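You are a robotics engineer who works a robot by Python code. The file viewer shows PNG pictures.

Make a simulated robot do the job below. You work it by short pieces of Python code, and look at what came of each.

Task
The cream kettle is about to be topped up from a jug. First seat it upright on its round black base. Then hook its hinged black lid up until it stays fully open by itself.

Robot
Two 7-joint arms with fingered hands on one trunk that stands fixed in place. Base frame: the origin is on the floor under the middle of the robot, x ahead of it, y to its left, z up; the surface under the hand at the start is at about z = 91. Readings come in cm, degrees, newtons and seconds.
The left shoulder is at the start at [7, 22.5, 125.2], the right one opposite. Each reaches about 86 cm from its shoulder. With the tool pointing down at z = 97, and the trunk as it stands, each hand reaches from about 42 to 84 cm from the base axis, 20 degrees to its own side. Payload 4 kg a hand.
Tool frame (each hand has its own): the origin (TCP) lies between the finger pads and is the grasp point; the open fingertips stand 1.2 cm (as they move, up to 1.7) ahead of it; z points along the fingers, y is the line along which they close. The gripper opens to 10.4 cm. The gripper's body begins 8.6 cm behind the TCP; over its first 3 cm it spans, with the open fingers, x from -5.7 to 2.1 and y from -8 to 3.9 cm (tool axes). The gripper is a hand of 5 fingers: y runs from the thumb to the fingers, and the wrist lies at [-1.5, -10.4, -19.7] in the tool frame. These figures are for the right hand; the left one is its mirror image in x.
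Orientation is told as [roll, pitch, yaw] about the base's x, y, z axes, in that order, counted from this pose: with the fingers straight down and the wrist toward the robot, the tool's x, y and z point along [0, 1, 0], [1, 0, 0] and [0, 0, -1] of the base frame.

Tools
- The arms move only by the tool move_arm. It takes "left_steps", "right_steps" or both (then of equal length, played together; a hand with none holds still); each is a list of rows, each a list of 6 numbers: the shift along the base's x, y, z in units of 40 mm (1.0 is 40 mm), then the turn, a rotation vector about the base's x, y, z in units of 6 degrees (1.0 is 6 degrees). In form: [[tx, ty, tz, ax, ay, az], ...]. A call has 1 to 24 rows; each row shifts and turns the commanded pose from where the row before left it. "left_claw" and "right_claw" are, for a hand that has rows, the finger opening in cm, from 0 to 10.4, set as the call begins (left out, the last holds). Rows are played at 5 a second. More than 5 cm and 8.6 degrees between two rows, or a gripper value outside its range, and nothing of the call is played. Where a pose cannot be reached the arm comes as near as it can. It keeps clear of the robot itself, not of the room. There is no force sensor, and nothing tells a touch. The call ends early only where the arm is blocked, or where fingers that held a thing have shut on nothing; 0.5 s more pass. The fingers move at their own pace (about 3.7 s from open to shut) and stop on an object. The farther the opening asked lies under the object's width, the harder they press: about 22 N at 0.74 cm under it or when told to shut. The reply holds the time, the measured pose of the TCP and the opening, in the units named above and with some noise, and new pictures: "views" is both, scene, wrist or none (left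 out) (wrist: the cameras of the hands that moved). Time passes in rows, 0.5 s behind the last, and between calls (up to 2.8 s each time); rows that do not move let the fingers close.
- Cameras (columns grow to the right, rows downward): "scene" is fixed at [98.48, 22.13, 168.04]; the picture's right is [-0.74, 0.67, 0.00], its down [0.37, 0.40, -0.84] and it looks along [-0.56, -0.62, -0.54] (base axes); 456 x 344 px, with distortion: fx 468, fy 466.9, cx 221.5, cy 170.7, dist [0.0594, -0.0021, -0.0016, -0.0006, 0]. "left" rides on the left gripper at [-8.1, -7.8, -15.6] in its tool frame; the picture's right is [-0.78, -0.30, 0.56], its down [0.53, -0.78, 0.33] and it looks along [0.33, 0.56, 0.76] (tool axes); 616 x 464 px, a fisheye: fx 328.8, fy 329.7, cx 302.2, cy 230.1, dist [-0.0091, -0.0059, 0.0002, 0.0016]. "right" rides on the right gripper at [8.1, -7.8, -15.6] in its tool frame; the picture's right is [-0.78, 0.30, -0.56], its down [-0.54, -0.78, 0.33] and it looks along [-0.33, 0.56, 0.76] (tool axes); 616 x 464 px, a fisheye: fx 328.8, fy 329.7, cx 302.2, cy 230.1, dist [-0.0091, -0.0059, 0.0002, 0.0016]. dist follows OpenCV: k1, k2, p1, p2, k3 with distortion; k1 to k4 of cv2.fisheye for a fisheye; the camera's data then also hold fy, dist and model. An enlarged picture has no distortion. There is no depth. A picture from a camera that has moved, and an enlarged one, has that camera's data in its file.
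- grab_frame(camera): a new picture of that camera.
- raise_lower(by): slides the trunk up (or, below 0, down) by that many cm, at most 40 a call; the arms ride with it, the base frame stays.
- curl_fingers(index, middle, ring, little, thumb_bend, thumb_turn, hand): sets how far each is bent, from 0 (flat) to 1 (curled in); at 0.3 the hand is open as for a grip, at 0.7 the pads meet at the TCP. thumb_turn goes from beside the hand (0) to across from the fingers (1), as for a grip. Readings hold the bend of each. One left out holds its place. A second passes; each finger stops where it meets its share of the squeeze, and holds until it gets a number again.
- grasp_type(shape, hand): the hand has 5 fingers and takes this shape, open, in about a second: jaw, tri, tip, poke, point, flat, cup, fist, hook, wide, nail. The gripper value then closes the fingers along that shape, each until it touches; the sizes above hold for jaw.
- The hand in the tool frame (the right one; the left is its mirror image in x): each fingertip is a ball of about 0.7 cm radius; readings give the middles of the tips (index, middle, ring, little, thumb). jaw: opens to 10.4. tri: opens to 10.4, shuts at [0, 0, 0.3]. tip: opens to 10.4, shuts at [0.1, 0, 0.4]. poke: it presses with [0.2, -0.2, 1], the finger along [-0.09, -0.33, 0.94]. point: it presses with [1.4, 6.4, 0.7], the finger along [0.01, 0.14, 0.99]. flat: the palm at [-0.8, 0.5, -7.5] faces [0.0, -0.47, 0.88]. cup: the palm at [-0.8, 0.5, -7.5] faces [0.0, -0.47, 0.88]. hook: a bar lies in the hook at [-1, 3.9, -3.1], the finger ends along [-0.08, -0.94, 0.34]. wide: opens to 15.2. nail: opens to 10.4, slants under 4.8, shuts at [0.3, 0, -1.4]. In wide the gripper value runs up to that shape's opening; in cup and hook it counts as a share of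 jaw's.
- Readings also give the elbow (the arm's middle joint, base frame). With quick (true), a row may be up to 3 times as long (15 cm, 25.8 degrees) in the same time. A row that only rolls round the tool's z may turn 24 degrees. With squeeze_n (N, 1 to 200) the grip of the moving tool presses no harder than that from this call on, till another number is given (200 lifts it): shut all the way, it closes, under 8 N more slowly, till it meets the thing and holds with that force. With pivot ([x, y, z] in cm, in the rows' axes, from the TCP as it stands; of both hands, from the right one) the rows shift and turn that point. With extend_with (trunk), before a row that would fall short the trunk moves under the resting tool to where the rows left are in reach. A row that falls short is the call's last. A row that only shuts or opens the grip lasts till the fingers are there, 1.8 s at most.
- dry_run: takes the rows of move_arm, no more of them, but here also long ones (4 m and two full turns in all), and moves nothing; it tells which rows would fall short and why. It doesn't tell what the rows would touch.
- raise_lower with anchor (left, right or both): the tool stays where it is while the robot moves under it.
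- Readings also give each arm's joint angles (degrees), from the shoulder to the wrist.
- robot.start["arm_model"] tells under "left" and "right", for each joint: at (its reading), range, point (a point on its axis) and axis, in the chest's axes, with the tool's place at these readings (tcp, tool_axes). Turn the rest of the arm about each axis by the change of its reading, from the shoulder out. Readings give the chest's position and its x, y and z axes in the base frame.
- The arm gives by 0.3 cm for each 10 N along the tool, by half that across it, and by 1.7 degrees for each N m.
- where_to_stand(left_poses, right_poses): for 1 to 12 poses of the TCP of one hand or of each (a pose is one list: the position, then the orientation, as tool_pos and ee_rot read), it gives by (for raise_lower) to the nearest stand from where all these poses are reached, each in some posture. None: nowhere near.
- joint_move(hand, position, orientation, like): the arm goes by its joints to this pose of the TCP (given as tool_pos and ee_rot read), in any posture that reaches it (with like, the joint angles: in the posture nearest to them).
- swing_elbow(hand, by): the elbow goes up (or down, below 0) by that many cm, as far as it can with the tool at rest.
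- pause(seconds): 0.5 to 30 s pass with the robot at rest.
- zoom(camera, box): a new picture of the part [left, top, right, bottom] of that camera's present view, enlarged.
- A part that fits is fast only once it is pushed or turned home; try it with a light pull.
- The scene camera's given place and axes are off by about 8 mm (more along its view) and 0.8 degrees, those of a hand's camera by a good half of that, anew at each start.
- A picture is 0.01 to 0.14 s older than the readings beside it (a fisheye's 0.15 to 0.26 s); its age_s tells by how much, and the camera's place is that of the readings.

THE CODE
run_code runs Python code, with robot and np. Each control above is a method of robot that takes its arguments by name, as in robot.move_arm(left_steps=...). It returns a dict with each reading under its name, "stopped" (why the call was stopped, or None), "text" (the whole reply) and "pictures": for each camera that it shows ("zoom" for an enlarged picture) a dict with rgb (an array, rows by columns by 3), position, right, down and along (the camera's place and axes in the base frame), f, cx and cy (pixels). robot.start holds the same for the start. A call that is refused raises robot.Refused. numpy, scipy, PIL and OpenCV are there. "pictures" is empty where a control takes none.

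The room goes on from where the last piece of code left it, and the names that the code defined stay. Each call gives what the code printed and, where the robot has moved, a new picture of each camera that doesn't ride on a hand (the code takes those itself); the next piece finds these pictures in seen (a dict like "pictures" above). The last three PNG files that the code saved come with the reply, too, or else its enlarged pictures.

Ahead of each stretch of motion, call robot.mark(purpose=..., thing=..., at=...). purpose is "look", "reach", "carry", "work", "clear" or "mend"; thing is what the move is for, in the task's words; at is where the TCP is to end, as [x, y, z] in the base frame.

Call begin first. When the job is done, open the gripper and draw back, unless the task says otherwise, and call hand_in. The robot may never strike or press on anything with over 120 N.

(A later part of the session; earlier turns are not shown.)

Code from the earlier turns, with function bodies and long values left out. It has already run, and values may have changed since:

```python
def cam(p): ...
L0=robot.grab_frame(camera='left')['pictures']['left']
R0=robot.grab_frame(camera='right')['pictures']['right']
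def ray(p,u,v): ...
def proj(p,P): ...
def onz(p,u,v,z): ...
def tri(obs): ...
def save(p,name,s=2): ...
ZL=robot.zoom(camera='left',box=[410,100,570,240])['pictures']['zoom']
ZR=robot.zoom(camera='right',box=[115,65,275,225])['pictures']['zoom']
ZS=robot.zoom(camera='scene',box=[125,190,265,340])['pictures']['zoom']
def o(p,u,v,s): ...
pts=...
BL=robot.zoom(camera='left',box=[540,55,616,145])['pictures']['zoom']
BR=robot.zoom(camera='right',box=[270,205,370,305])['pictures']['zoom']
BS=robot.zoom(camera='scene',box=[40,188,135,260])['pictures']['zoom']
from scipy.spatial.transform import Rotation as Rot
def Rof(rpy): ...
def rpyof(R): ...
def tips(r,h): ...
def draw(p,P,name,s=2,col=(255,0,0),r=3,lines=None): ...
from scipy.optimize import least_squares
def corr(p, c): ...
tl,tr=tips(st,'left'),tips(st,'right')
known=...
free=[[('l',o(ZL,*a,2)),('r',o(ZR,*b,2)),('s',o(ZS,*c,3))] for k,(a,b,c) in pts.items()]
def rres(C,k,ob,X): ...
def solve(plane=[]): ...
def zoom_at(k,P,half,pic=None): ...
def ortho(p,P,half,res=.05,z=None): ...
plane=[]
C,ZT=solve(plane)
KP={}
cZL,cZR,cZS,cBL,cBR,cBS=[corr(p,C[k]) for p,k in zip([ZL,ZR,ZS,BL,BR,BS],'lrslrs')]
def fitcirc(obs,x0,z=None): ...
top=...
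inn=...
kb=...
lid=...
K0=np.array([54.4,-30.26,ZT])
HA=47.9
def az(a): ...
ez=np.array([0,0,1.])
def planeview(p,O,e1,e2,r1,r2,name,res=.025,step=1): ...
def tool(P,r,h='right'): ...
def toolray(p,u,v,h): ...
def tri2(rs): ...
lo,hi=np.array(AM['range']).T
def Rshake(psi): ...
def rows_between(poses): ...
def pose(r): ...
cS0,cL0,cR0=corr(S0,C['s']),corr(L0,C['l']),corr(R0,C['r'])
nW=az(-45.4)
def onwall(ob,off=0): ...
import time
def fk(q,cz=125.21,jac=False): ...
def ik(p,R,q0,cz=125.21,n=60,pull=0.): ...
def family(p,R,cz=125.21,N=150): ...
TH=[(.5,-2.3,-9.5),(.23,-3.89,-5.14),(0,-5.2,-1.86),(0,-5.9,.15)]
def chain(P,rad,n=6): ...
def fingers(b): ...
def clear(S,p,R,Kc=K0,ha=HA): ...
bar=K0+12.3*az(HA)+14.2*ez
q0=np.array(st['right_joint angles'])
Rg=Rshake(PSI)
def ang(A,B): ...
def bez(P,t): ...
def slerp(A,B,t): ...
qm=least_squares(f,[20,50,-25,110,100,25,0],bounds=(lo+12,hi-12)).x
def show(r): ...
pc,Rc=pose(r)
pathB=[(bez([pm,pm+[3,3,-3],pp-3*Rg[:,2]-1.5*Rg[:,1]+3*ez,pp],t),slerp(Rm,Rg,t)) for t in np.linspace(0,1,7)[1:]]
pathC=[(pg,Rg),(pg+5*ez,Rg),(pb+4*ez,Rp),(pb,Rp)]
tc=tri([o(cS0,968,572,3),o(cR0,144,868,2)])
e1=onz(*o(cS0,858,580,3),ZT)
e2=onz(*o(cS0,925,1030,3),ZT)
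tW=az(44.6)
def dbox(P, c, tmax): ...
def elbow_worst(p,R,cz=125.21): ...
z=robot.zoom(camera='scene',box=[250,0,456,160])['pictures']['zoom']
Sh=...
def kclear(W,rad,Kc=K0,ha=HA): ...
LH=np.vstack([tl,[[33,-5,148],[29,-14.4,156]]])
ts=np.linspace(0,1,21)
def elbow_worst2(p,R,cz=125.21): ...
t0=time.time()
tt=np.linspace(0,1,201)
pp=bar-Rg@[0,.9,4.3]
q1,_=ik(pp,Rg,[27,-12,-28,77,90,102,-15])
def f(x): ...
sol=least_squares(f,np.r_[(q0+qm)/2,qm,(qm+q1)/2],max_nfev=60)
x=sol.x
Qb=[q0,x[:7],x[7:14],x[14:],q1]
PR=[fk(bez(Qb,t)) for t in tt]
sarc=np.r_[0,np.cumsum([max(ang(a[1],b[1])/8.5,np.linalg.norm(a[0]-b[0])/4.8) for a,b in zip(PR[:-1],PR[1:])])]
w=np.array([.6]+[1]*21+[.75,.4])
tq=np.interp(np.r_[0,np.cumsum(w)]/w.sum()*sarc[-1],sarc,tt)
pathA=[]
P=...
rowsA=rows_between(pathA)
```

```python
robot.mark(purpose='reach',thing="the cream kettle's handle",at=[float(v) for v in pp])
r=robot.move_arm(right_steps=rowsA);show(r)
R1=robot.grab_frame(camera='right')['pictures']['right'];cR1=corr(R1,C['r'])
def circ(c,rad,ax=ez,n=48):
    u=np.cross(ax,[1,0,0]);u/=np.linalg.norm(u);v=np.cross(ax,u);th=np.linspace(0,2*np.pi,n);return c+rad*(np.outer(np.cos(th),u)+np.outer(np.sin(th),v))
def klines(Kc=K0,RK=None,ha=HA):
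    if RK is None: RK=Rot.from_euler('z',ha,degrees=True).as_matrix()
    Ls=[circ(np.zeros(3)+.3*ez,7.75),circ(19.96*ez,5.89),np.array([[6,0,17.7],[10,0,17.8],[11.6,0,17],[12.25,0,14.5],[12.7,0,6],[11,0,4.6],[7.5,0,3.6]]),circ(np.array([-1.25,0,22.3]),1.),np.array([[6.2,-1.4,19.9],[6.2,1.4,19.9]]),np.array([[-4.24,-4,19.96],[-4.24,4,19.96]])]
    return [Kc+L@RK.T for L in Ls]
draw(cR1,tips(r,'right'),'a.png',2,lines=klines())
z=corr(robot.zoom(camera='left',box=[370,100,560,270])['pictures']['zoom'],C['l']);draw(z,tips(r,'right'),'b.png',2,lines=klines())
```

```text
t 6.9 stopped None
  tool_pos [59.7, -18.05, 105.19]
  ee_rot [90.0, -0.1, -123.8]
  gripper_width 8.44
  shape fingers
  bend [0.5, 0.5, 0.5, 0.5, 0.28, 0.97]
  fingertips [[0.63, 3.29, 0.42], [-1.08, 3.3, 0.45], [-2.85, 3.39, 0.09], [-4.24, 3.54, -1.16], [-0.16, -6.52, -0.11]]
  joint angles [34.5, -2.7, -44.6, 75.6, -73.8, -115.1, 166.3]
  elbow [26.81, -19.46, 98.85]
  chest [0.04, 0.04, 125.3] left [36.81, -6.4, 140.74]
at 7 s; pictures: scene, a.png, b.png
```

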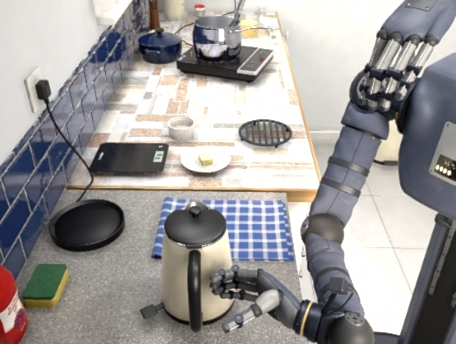

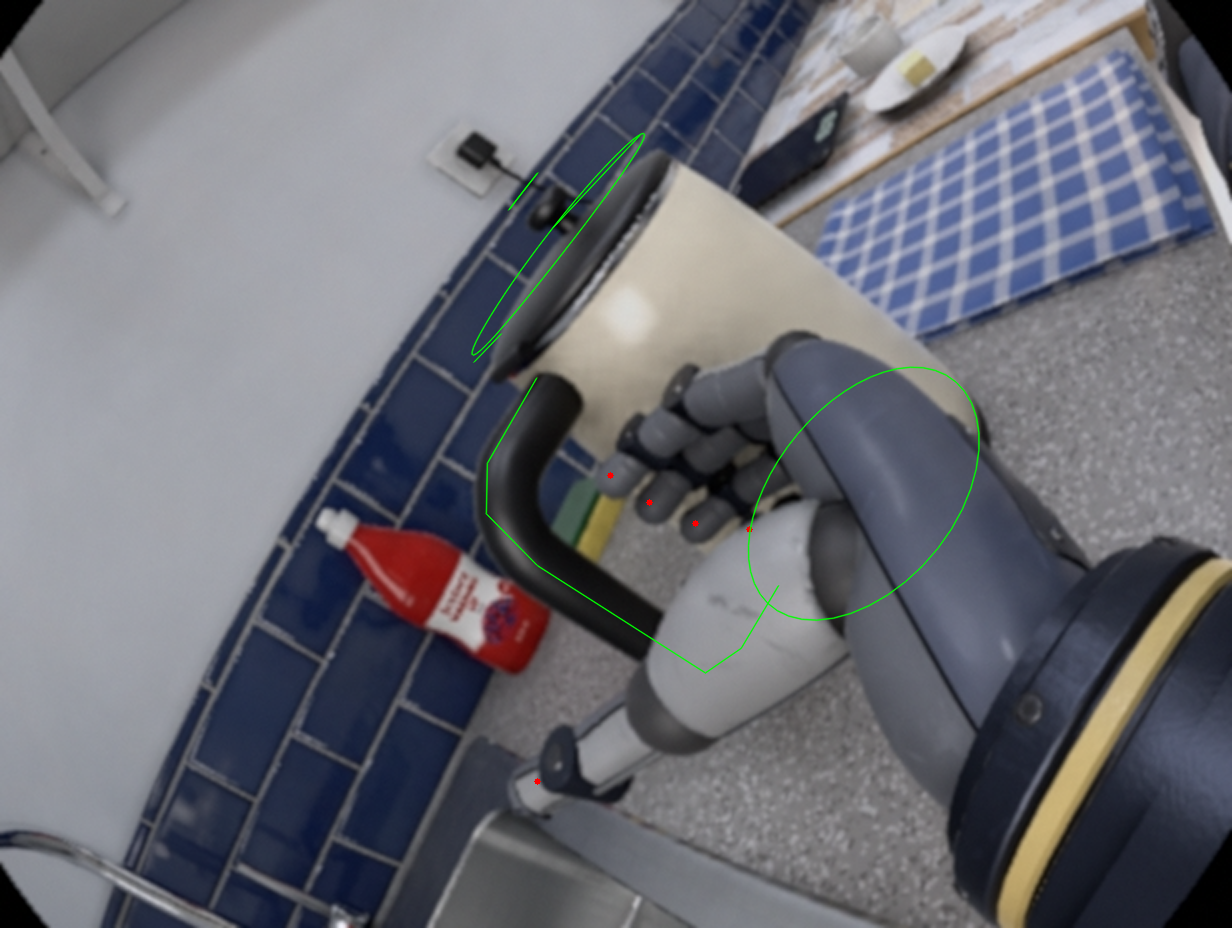

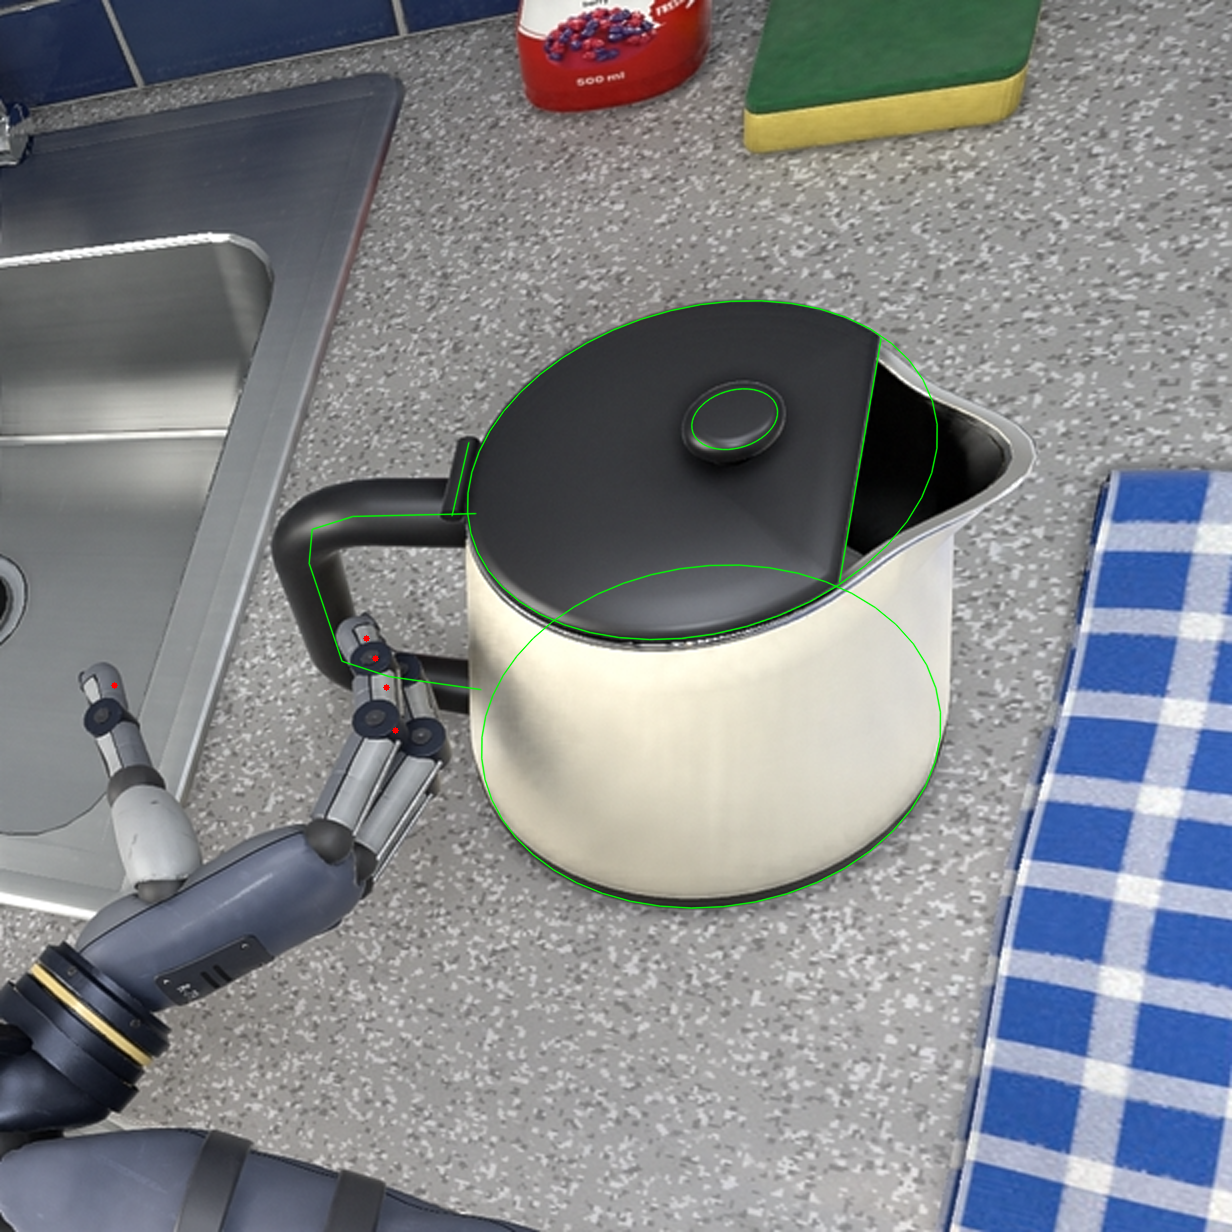

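```python
r1=r
N_R=robot.zoom(camera='right',box=[200,50,410,290])['pictures']['zoom']
N_S=robot.zoom(camera='scene',box=[175,245,300,340])['pictures']['zoom']
N_L=robot.zoom(camera='left',box=[375,140,475,235])['pictures']['zoom']
draw(corr(N_R,C['r']),tips(r,'right'),'a.png',2,r=2)
draw(corr(N_S,C['s']),tips(r,'right'),'b.png',3,r=2)
draw(corr(N_L,C['l']),tips(r,'right'),'c.png',2,r=2)
print(cam(N_R),cam(N_L),cam(R1))
```

```text
{'position': array([ 51.16,  -2.82, 113.27]), 'right': array([-0.63,  0.06, -0.78]), 'down': array([ 0.71,  0.46, -0.54]), 'along': array([ 0.32, -0.89, -0.33]), 'f': 742.9, 'cx': 299.7, 'cy': 474.1, 'age_s': 0.221} {'position': array([ 28.99, -14.41, 156.33]), 'right': array([-0.3 , -0.78, -0.56]), 'down': array([-0.78,  0.53, -0.33]), 'along': array([ 0.56,  0.33, -0.76]), 'f': 1643.4, 'cx': -370.2, 'cy': 550.5, 'age_s': 0.203} {'position': array([ 51.16,  -2.82, 113.27]), 'right': array([-0.63,  0.06, -0.78]), 'down': array([ 0.71,  0.46, -0.54]), 'along': array([ 0.32, -0.89, -0.33]), 'f': 328.8, 'cx': 302.2, 'cy': 230.1, 'fy': 329.7, 'dist': array([-0.01, -0.01,  0.  ,  0.  ]), 'model': 'fisheye', 'age_s': 0.221}
at 7 s; pictures: a.png, b.png, c.png
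```

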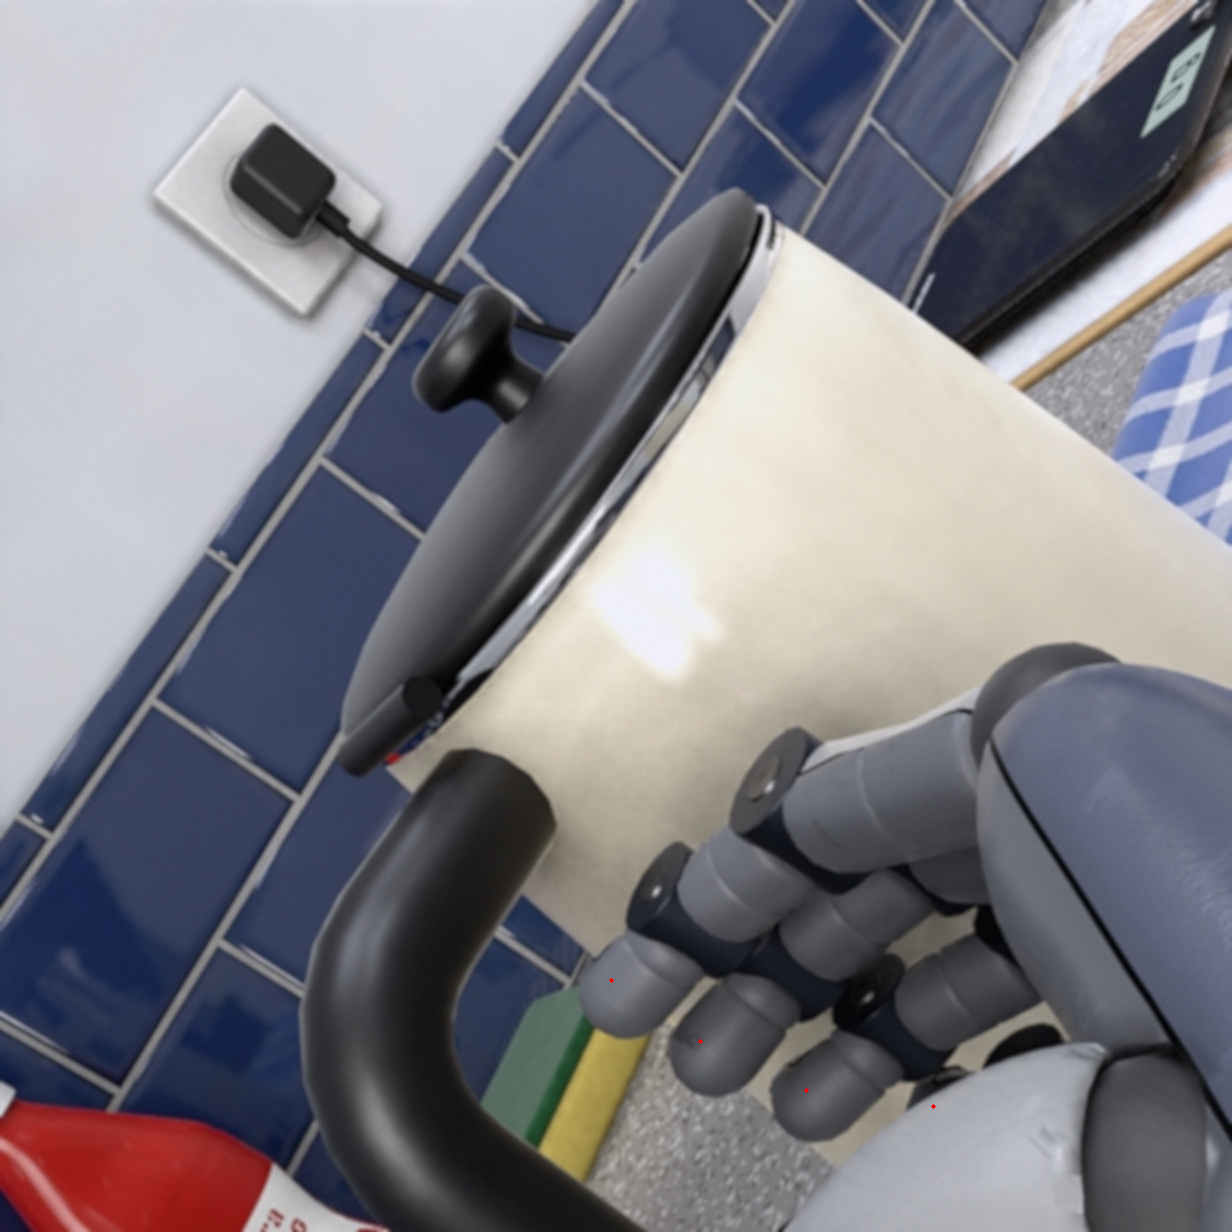

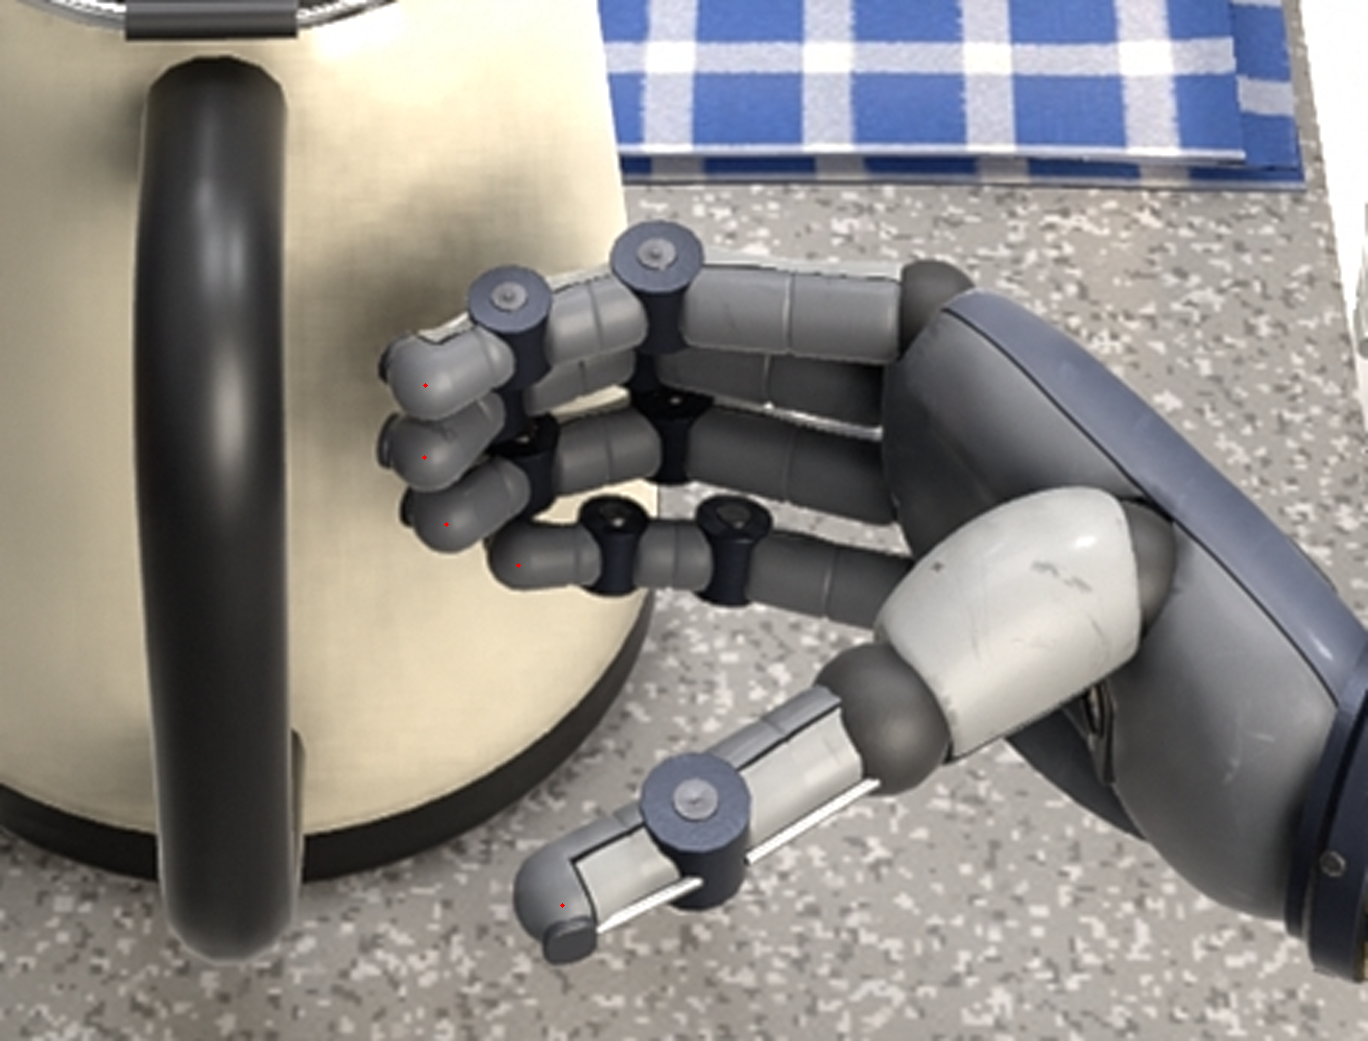

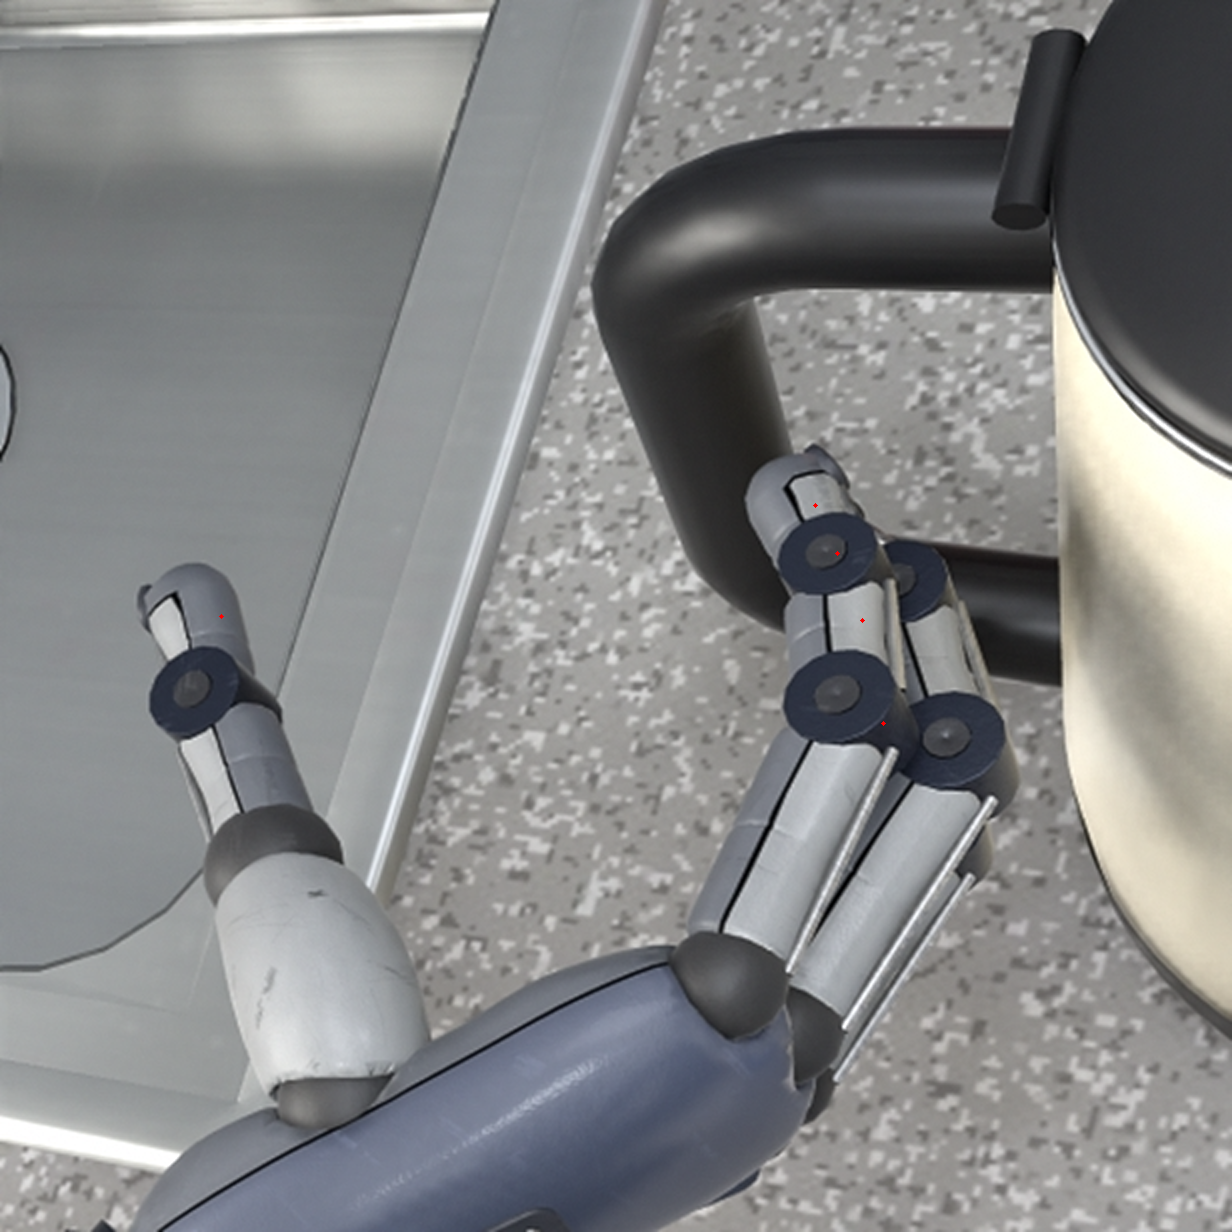

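```python
t1=tips(r1,'right')
known+=[('s',o(N_S,*q,3),t1[i]) for i,q in enumerate([(429,378),(428,453),(450,515),(526,556),(557,893)])]
known+=[('l',o(N_L,792,502,2),t1[0]),('l',o(N_L,195,608,2),t1[4])]+[('r',o(N_R,*q,2),t1[i]) for i,q in enumerate([(629,988),(716,1050),(815,1097)])]
free[0].append(('r',o(N_R,447,335,2)))
free[3]+=[('r',o(N_R,420,699,2)),('l',o(N_L,1020,215,2)),('s',o(N_S,297,20,3))]
free[4]+=[('r',o(N_R,357,757,2)),('l',o(N_L,1059,40,2)),('s',o(N_S,126,22,3))]
free+=[[('r',o(N_R,763,778,2)),('s',o(N_S,655,255,3)),('l',o(N_L,838,694,2))],[('r',o(N_R,655,890,2)),('s',o(N_S,509,296,3)),('l',o(N_L,825,550,2))],
[('r',o(R1,322,519,2)),('l',o(L0,915,10,2)),('r',o(R0,692,176,2))]]
C,ZT=solve(plane)
def recorr(obs,m): return [(m[id(ob[0])],ob[1],ob[2]) for ob in obs]
for k,obs in zip(list(pts)+['pip','dip','bottle'],free):
    KP[k],e=tri([(corr(ob[0],C[kk]),ob[1],ob[2]) for kk,ob in obs]);print(k,KP[k],e)
print([round(float(np.linalg.norm(rres(C,*kn))),2) for kn in known])
m={id(a):corr(b,C[k]) for a,b,k in zip([cZL,cZR,cZS,cBL,cBR,cBS],[ZL,ZR,ZS,BL,BR,BS],'lrslrs')}
print('base top',fitcirc(recorr(top,m),[60,-66,9,93]));print('base inner',fitcirc(recorr(inn,m),[60,-66,9,92]))
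print('kettle bottom',fitcirc(recorr(kb,m),[54,-30,8,91]));print('lid',fitcirc(recorr(lid,m),[54,-30,6,111]))
```

```text
[-0.53  0.85  0.71  1.03 -0.04 -0.32 -0.5   0.54  0.06 -0.18 -0.29  0.72 -0.39  0.56  0.13 -0.36 -0.04 -0.47 90.37] 48.26632889654684
[0.1  0.17 0.1  0.25 0.16 0.19 0.16 0.19 0.13 0.17 0.15 0.18 0.15 0.13 0.14 0.09 0.09 0.15 0.14]
knob [ 53.62 -31.36 112.81] [0.09, 0.17, 0.22, 0.29]
A [ 48.5  -30.83 110.64] [0.13, 0.06, 0.09]
B [ 54.52 -36.26 110.64] [0.01, 0.02, 0.01]
h1 [ 57.54 -24.87 110.31] [0.05, 0.12, 0.14, 0.31, 0.02, 0.14]
h2 [ 59.62 -26.8  110.31] [0.02, 0.18, 0.17, 0.38, 0.05, 0.14]
sp [ 49.   -36.37 110.12] [0.07, 0.08, 0.06]
pip [ 54.37 -19.58 106.87] [0.06, 0.07, 0.05]
dip [ 56.67 -20.7  106.61] [0.03, 0.04, 0.02]
bottle [ 87.32 -48.84 111.89] [0.16, 0.16, 0.23]
[0.15, 0.21, 0.16, 0.18, 0.25, 0.19, 0.23, 0.25, 0.12, 0.3, 0.13, 0.17, 0.09, 0.13, 0.15, 0.18, 0.15, 0.08, 0.08, 0.03]
base top (array([ 59.62, -66.72,   9.13,  92.56]), np.float64(0.2312931228416204))
base inner (array([ 59.62, -66.74,   7.99,  91.96]), np.float64(0.11067808929456913))
kettle bottom (array([ 54.33, -30.48,   7.91,  90.86]), np.float64(0.2039350384560219))
lid (array([ 54.31, -30.41,   5.91, 110.58]), np.float64(0.18872617768565547))
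at 7 s; pictures: none, as the robot has not moved
```

```python
def corr(p,c):
    q=dict(p); M=np.array([p['right'],p['down'],p['along']],float).T
    U,_,Vt=np.linalg.svd(M); M=U@Vt
    M2=M@Rot.from_rotvec(c[:3],degrees=True).as_matrix()
    q['right'],q['down'],q['along']=M2.T; q['position']=np.array(p['position'])+M@np.array(c[3:6])
    if len(c)>6:
        q['f']=p['f']*(1+c[6]/100)
        if 'fy' in p: q['fy']=p['fy']*(1+c[6]/100)
    return q
def key(k,ob): return 'r1' if k=='r' and ob[0]['position'][2]<130 else k
def solve2(tie,fs):
    def un(x): return {'s':x[:7],'l':x[7:14],'r':x[14:21],'r1':x[14:21]+np.r_[x[21:27],0]}
    def f(x):
        C=un(x);res=list(x[:7]/[.8,.8,.8,.6,.6,1.2,fs])+list(x[7:14]/[.45,.45,.45,.4,.4,.7,fs])+list(x[14:21]/[.45,.45,.45,.4,.4,.7,fs])+list(x[21:27]/tie)+[(x[27]-91)/.7]
        for k,ob,X in known: res+=list(rres(C,key(k,ob),ob,X)/.12)
        for obs in free:
            rs=[ray(corr(ob[0],C[key(k,ob)]),ob[1],ob[2]) for k,ob in obs];X,_=tri2(rs)
            for oo,d in rs: res+=list(np.cross(X-oo,d)/.08)
        for obs in plane:
            Ps=[onz(corr(ob[0],C[key(k,ob)]),ob[1],ob[2],x[27]) for k,ob in obs];m=np.mean(Ps,0)
            for P in Ps: res+=list((P-m)[:2]/.06)
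        return np.array(res)
    s=least_squares(f,np.r_[np.zeros(27),91.],loss='soft_l1');print(tie,fs,'cost',round(s.cost,1),un(s.x),s.x[27]);return un(s.x),s.x[27]
def report(C):
    for k,obs in zip(list(pts),free):
        KP[k],e=tri([(corr(ob[0],C[key(kk,ob)]),ob[1],ob[2]) for kk,ob in obs]);print(' ',k,KP[k],e)
    m={id(a):corr(b,C[k]) for a,b,k in zip([cZL,cZR,cZS,cBL,cBR,cBS],[ZL,ZR,ZS,BL,BR,BS],'lrslrs')}
    print('  base top',fitcirc(recorr(top,m),[60,-66,9,93])[0],'inner',fitcirc(recorr(inn,m),[60,-66,9,92])[0],'kb',fitcirc(recorr(kb,m),[54,-30,8,91])[0],'lid',fitcirc(recorr(lid,m),[54,-30,6,111])[0])
sols={}
for tie,fs in[(.06,.01),(.06,1.),(.6,.01)]:
    sols[tie,fs]=solve2(tie,fs);report(sols[tie,fs][0])
```

```text
0.06 0.01 cost 46.2 {'s': array([-0.5 ,  0.72,  0.66,  1.19, -0.06, -0.31, -0.  ]), 'l': array([-0.59,  0.52, -0.03, -0.15, -0.38,  0.62,  0.  ]), 'r': array([-0.21,  0.48,  0.08, -0.17,  0.15, -0.46,  0.  ]), 'r1': array([-0.14,  0.4 ,  0.09, -0.44, -0.08, -0.69,  0.  ])} 90.42629926994613
  knob [ 53.58 -31.41 112.97] [0.06, 0.1, 0.11, 0.15]
  A [ 48.51 -30.91 110.68] [0.12, 0.05, 0.08]
  B [ 54.54 -36.33 110.68] [0.03, 0.02, 0.01]
  h1 [ 57.53 -24.91 110.43] [0.04, 0.07, 0.09, 0.19, 0.02, 0.09]
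  h2 [ 59.61 -26.84 110.43] [0.01, 0.14, 0.11, 0.25, 0.04, 0.09]
  sp [ 49.02 -36.45 110.16] [0.05, 0.06, 0.04]
  base top [ 59.7  -66.76   9.13  92.63] inner [ 59.7  -66.78   7.99  92.03] kb [ 54.33 -30.54   7.91  90.9 ] lid [ 54.32 -30.47   5.92 110.63]
0.06 1.0 cost 45.5 {'s': array([-0.53,  0.7 ,  0.69,  1.23, -0.11,  0.08, -0.48]), 'l': array([-0.53,  0.56, -0.03, -0.19, -0.33,  0.56,  0.22]), 'r': array([-0.22,  0.51,  0.08, -0.19,  0.14, -0.69,  0.41]), 'r1': array([-0.16,  0.43,  0.09, -0.45, -0.09, -0.88,  0.41])} 90.38800566189889
  knob [ 53.57 -31.4  112.98] [0.06, 0.1, 0.1, 0.15]
  A [ 48.5  -30.91 110.68] [0.12, 0.05, 0.08]
  B [ 54.54 -36.33 110.69] [0.03, 0.02, 0.01]
  h1 [ 57.52 -24.9  110.44] [0.04, 0.07, 0.09, 0.19, 0.02, 0.08]
  h2 [ 59.6  -26.83 110.44] [0.01, 0.14, 0.11, 0.24, 0.03, 0.09]
  sp [ 49.01 -36.45 110.16] [0.05, 0.06, 0.04]
  base top [ 59.72 -66.82   9.14  92.59] inner [ 59.73 -66.84   8.    91.99] kb [ 54.34 -30.54   7.91  90.88] lid [ 54.31 -30.47   5.92 110.64]
0.6 0.01 cost 25.0 {'s': array([-0.53,  0.53,  0.63,  1.45, -0.14, -0.2 , -0.  ]), 'l': array([-0.55,  0.36, -0.18,  0.04, -0.33,  0.57,  0.  ]), 'r': array([ 0.01,  0.5 ,  0.  , -0.14,  0.26, -0.31, -0.  ]), 'r1': array([ 0.93,  0.29,  0.04, -0.44,  0.35, -1.37, -0.  ])} 90.54477054097026
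  knob [ 53.47 -31.4  113.18] [0.03, 0.05, 0.09, 0.11]
  A [ 48.52 -30.95 110.72] [0.12, 0.06, 0.07]
  B [ 54.56 -36.34 110.74] [0.03, 0.02, 0.01]
  h1 [ 57.51 -24.93 110.53] [0.03, 0.04, 0.05, 0.1, 0.02, 0.04]
  h2 [ 59.59 -26.84 110.54] [0.03, 0.11, 0.07, 0.13, 0.02, 0.05]
  sp [ 49.05 -36.48 110.2 ] [0.05, 0.05, 0.03]
  base top [ 59.84 -66.68   9.11  92.75] inner [ 59.85 -66.69   7.97  92.16] kb [ 54.38 -30.55   7.89  90.99] lid [ 54.33 -30.5    5.91 110.68]
at 7 s; pictures: none, as the robot has not moved
```

```python
C,ZT=sols[.6,.01]
K0=np.array([54.35,-30.5,90.62]);B0=np.array([59.8,-66.72,92.0])
N_R2=robot.zoom(camera='right',box=[215,150,400,350])['pictures']['zoom']
planeview(corr(N_R2,C['r1']),K0,az(HA),ez,(2,18),(4,24),'a.png')
planeview(corr(N_L,C['l']),K0,az(HA),ez,(2,18),(-2,24),'b.png')
planeview(corr(N_R,C['r1']),K0,az(HA),ez,(-10,10),(15,25),'c.png',res=.02)
print('index PIP top, h:',tri([(corr(ob[0],C[key(kk,ob)]),ob[1],ob[2]) for kk,ob in free[6]])[0]-K0, 'TCP h',r['right_tool_pos'][2]-K0[2])
```

```text
index PIP top, h: [-0.02 10.84 16.38] TCP h 14.569999999999993
at 7 s; pictures: a.png, b.png, c.png
```

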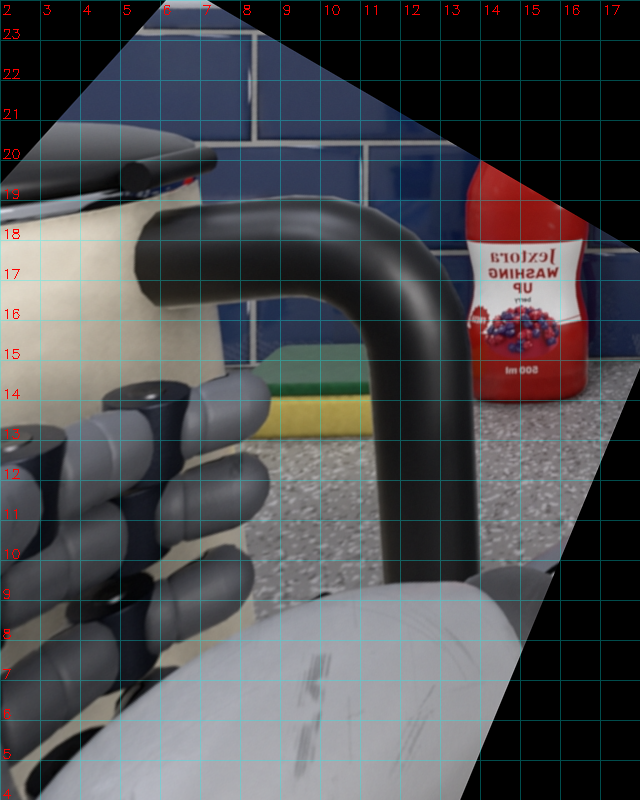

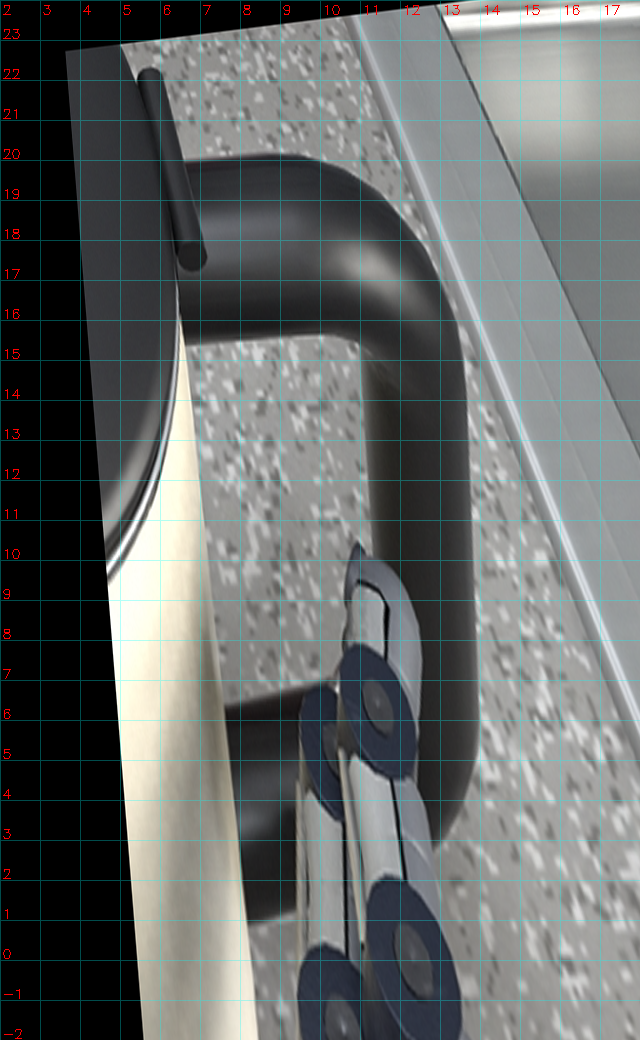

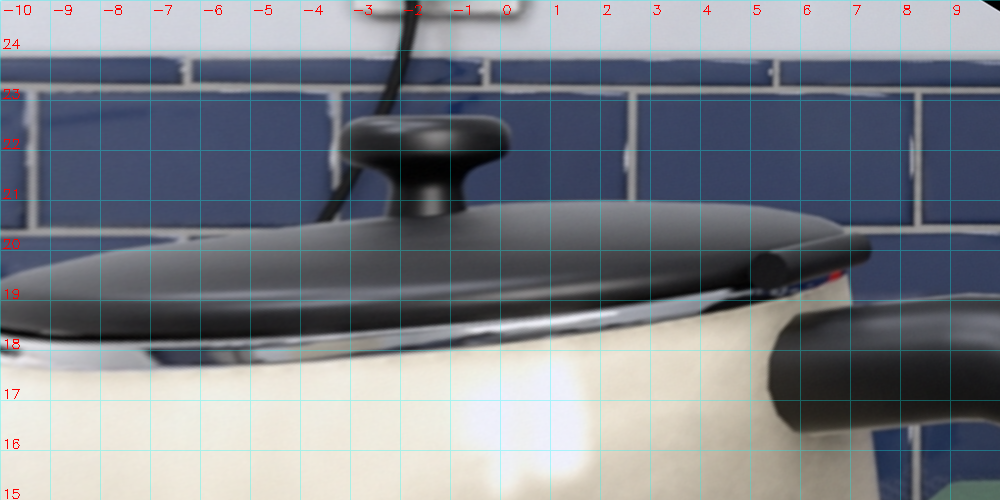

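```python
bar=K0+12.42*az(HA)+14.1*ez
cmd=(pp.copy(),Rg.copy())
def go(path,**kw):
    global cmd,r
    rows=rows_between([cmd]+path)
    r=robot.move_arm(right_steps=rows,**kw);cmd=path[-1];show(r)
    print('  err',pose(r)[0]-cmd[0],round(ang(pose(r)[1],cmd[1]),2))
    if 'short' in r['text']: print(r['text'])
    return r
path=[(bar-Rg@[0,y,z],Rg) for y,z in[(.85,3.5),(.8,2.3),(.8,1),(.85,-.3),(.85,-1.6),(.75,-2.9),(.6,-4.1),(.45,-5.1),(.35,-5.7),(.3,-5.9)]]
d=robot.dry_run(right_steps=rows_between([cmd]+path));print(d['text'])
if 'every row is in reach' in d['text']:
    robot.mark(purpose='reach',thing="the cream kettle's handle",at=[float(v) for v in path[-1][0]])
    go(path)
    zl=corr(robot.zoom(camera='left',box=[385,105,555,240])['pictures']['zoom'],C['l']);draw(zl,tips(r,'right'),'a.png',2,lines=klines(K0))
    zs=corr(robot.zoom(camera='scene',box=[130,195,290,344])['pictures']['zoom'],C['s']);draw(zs,tips(r,'right'),'b.png',3,lines=klines(K0))
    zr=corr(robot.grab_frame(camera='right')['pictures']['right'],C['r1']);draw(zr,tips(r,'right'),'c.png',2,lines=klines(K0))
```

```text
every row is in reach
right fingertips at the last pose, as now bent (base frame): [[66.3, -27.2, 105.3], [66.3, -27.2, 103.6], [66.0, -27.2, 101.9], [64.8, -26.6, 100.5], [71.4, -18.8, 104.6]]
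t 9.1 stopped None
  tool_pos [67.73, -24.22, 104.64]
  ee_rot [89.9, -0.3, -123.8]
  gripper_width 8.44
  shape fingers
  bend [0.5, 0.5, 0.5, 0.5, 0.28, 0.97]
  fingertips [[0.63, 3.29, 0.42], [-1.08, 3.3, 0.45], [-2.85, 3.39, 0.09], [-4.24, 3.54, -1.16], [-0.16, -6.52, -0.11]]
  joint angles [39.4, -6.2, -26.9, 59.4, -78.6, -97.2, 172.2]
  elbow [29.0, -17.82, 101.09]
  chest [0.03, -0.12, 125.2] left [36.8, -6.41, 140.73]
  err [-0.01  0.12 -0.08] 0.37
at 9 s; pictures: scene, a.png, b.png, c.png
```

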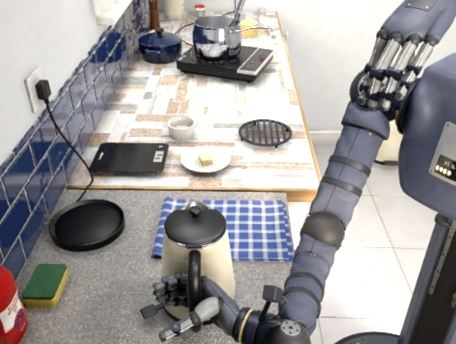

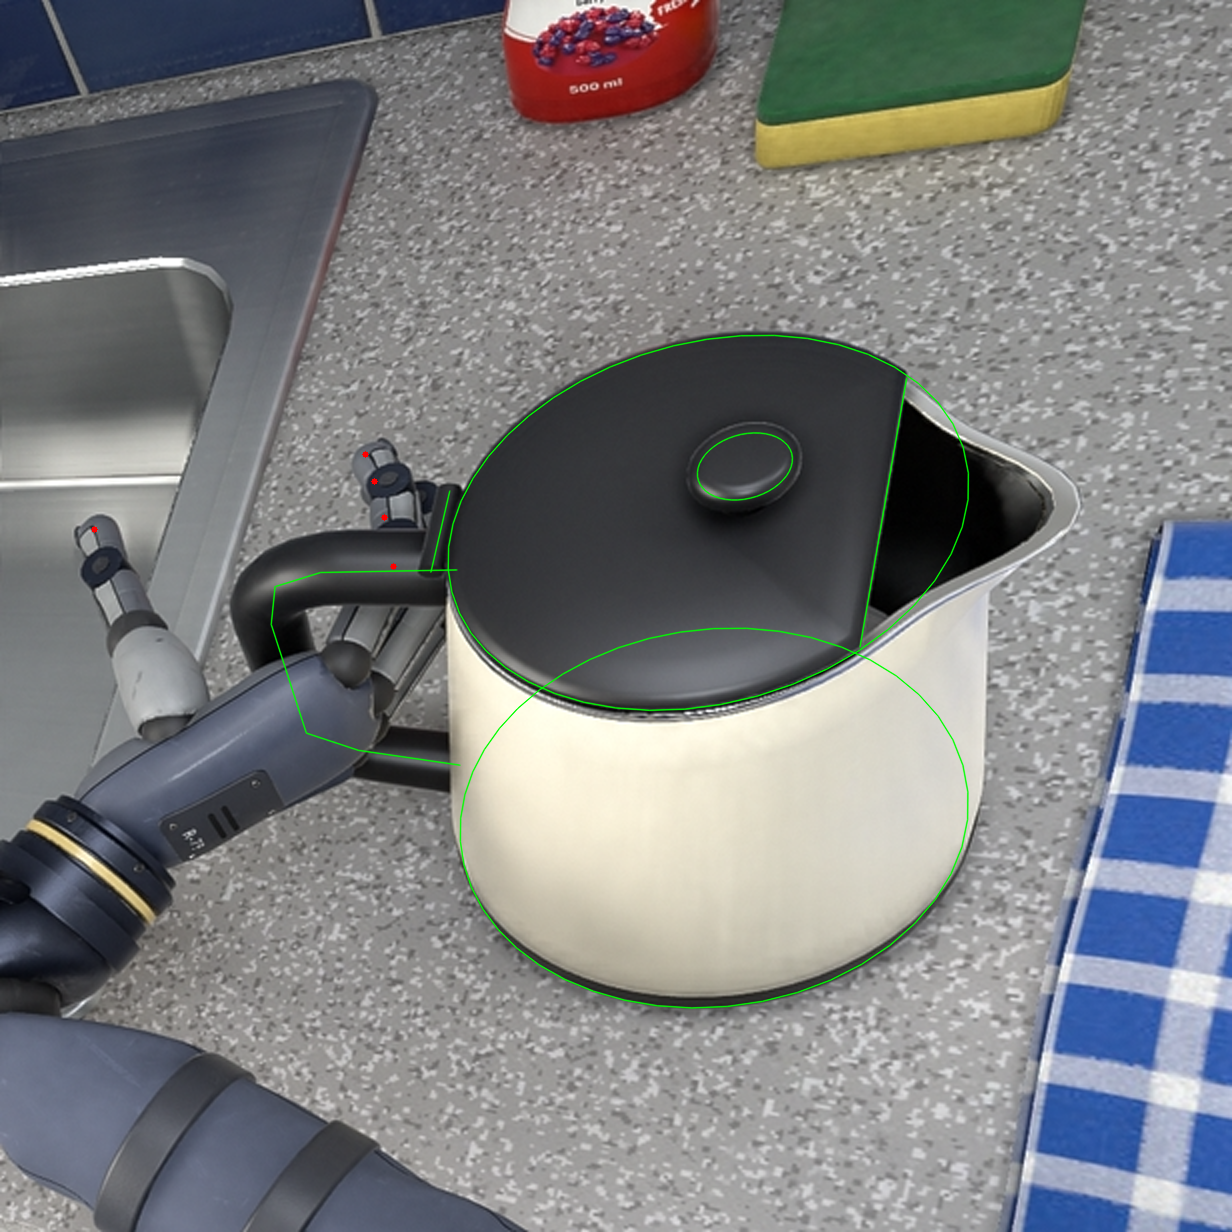

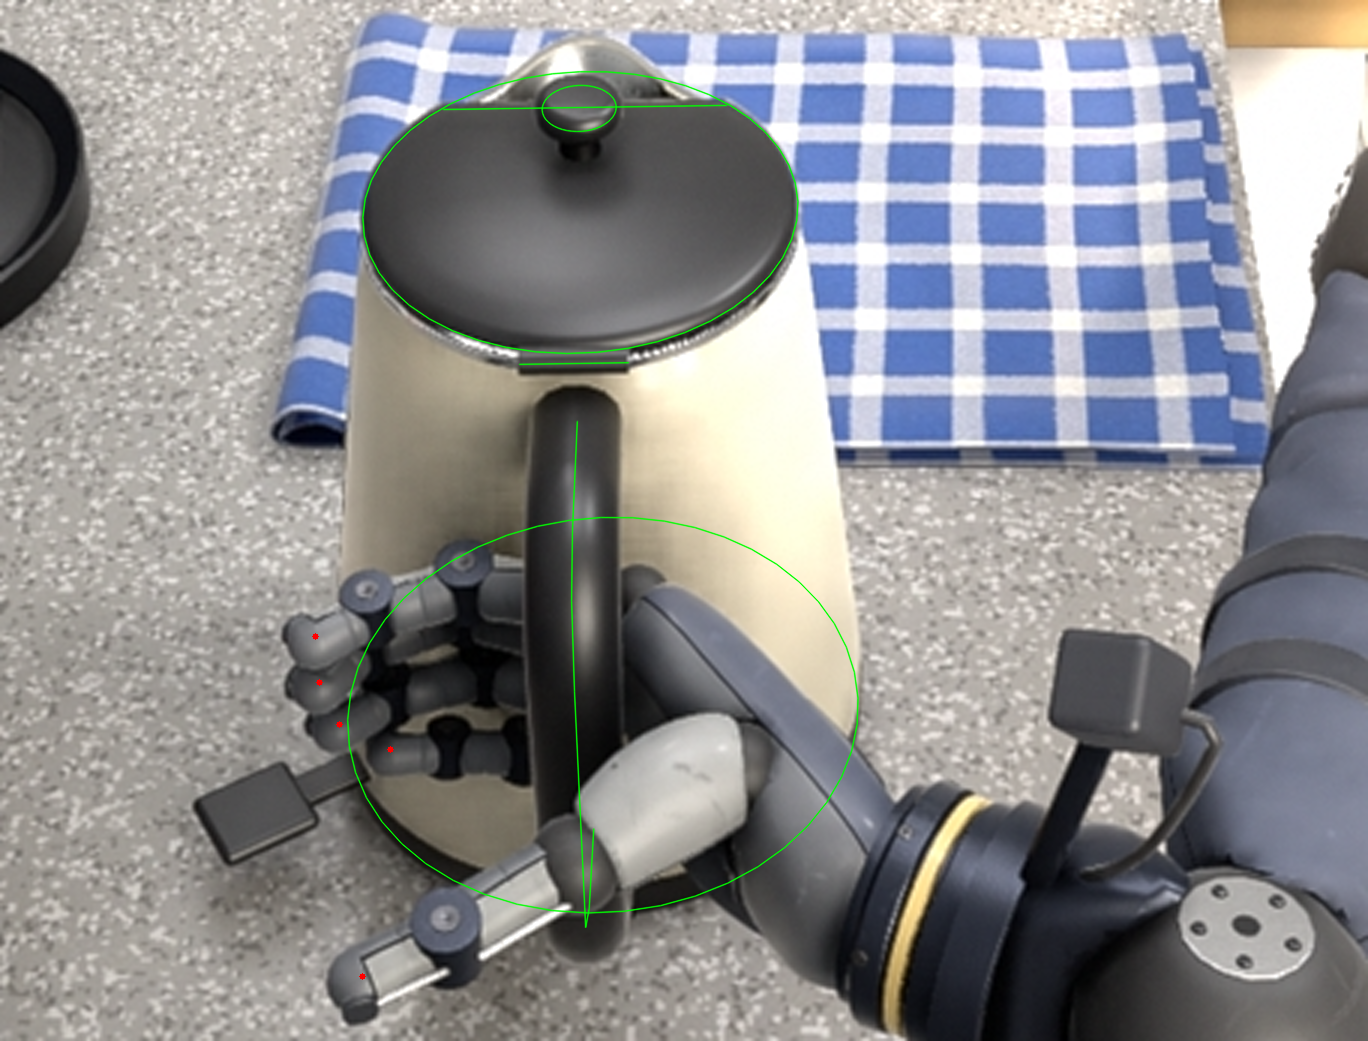

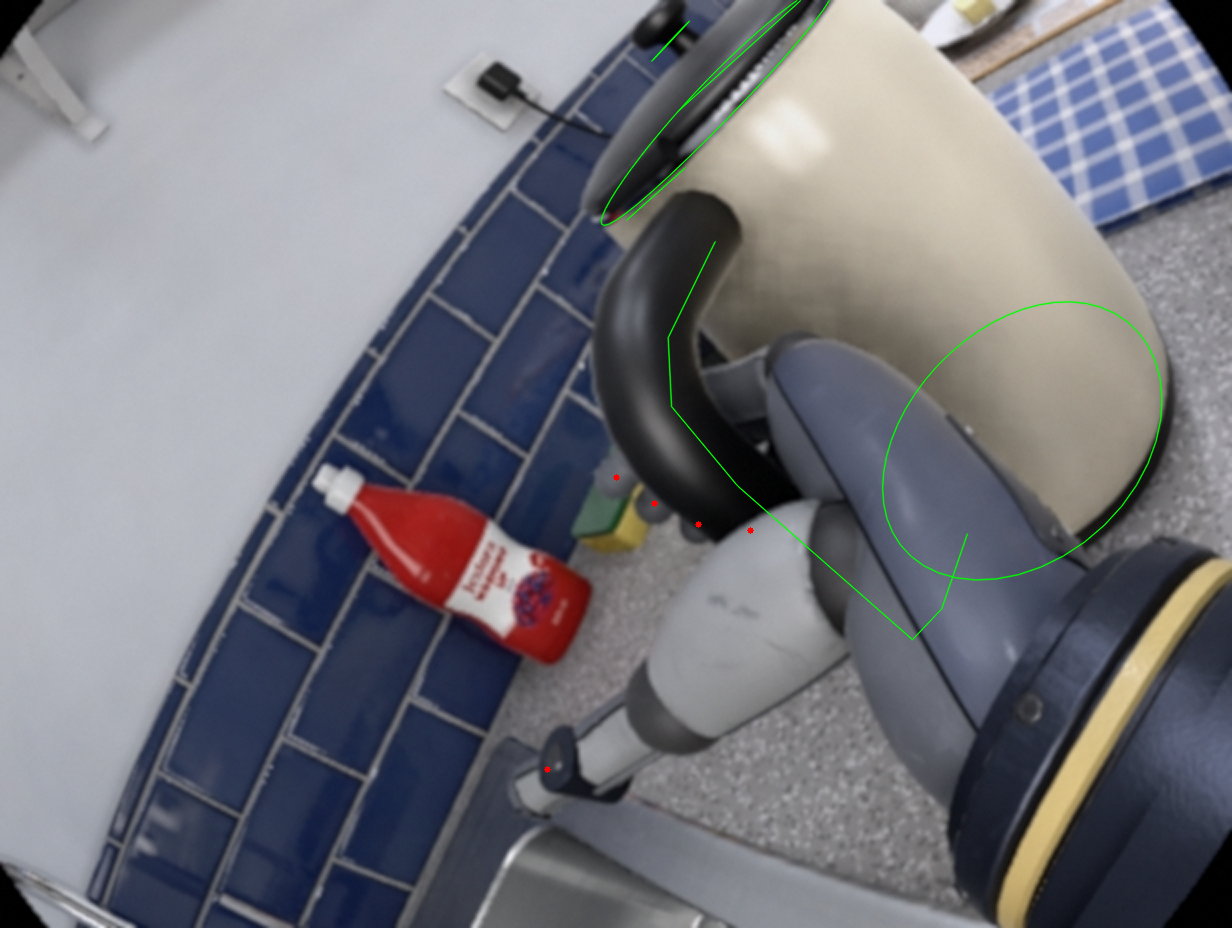

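```python
robot.mark(purpose='reach',thing="the cream kettle's handle",at=[float(v) for v in cmd[0]])
r=robot.curl_fingers(hand='right',index=1,middle=1,ring=1,little=1);show(r)
```

```text
t 10.4 stopped None
  tool_pos [67.82, -24.22, 104.69]
  ee_rot [89.9, -0.2, -123.8]
  gripper_width 4.77
  shape fingers
  bend [0.76, 0.76, 0.76, 0.75, 0.25, 0.98]
  fingertips [[0.51, -0.41, -0.73], [-1.01, -0.19, -1.06], [-2.59, -0.29, -1.31], [-3.78, -0.07, -1.83], [-0.16, -6.52, -0.11]]
  joint angles [39.5, -6.2, -26.9, 59.4, -78.5, -97.2, 172.2]
  elbow [29.16, -17.99, 100.95]
  chest [0.03, -0.11, 125.2] left [36.81, -6.39, 140.73]
at 10 s; pictures: scene
```

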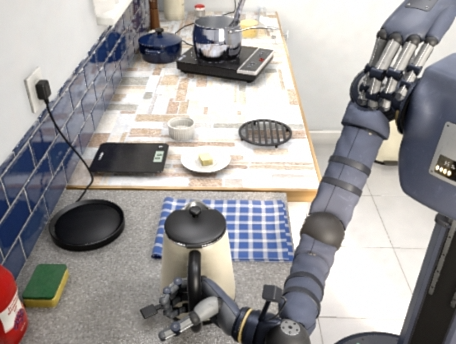

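```python
r=robot.pause(seconds=0.5);show(r)
def look(Kc=K0,RK=None,lb=[385,105,555,240],sb=[130,195,290,344],ha=HA):
    global zl,zs,zr
    zl=corr(robot.zoom(camera='left',box=lb)['pictures']['zoom'],C['l']);draw(zl,tips(r,'right'),'a.png',2,lines=klines(Kc,RK,ha))
    zs=corr(robot.zoom(camera='scene',box=sb)['pictures']['zoom'],C['s']);draw(zs,tips(r,'right'),'b.png',3,lines=klines(Kc,RK,ha))
    zr=corr(robot.grab_frame(camera='right')['pictures']['right'],C['r']);draw(zr,tips(r,'right'),'c.png',2,lines=klines(Kc,RK,ha))
look(K0)
```

```text
t 10.9 stopped None
  tool_pos [67.77, -24.46, 104.66]
  ee_rot [89.9, -0.3, -123.7]
  gripper_width 3.83
  shape fingers
  bend [0.82, 0.84, 0.82, 0.8, 0.3, 1.0]
  fingertips [[0.38, -1.58, -1.75], [-1.06, -1.51, -2.48], [-2.35, -1.56, -2.48], [-3.46, -1.33, -2.56], [-0.16, -6.52, -0.11]]
  joint angles [39.4, -6.1, -27.0, 59.6, -78.5, -97.1, 172.1]
  elbow [29.04, -18.16, 101.22]
  chest [0.02, -0.17, 125.2] left [36.8, -6.46, 140.73]
at 11 s; pictures: scene, a.png, b.png, c.png
```

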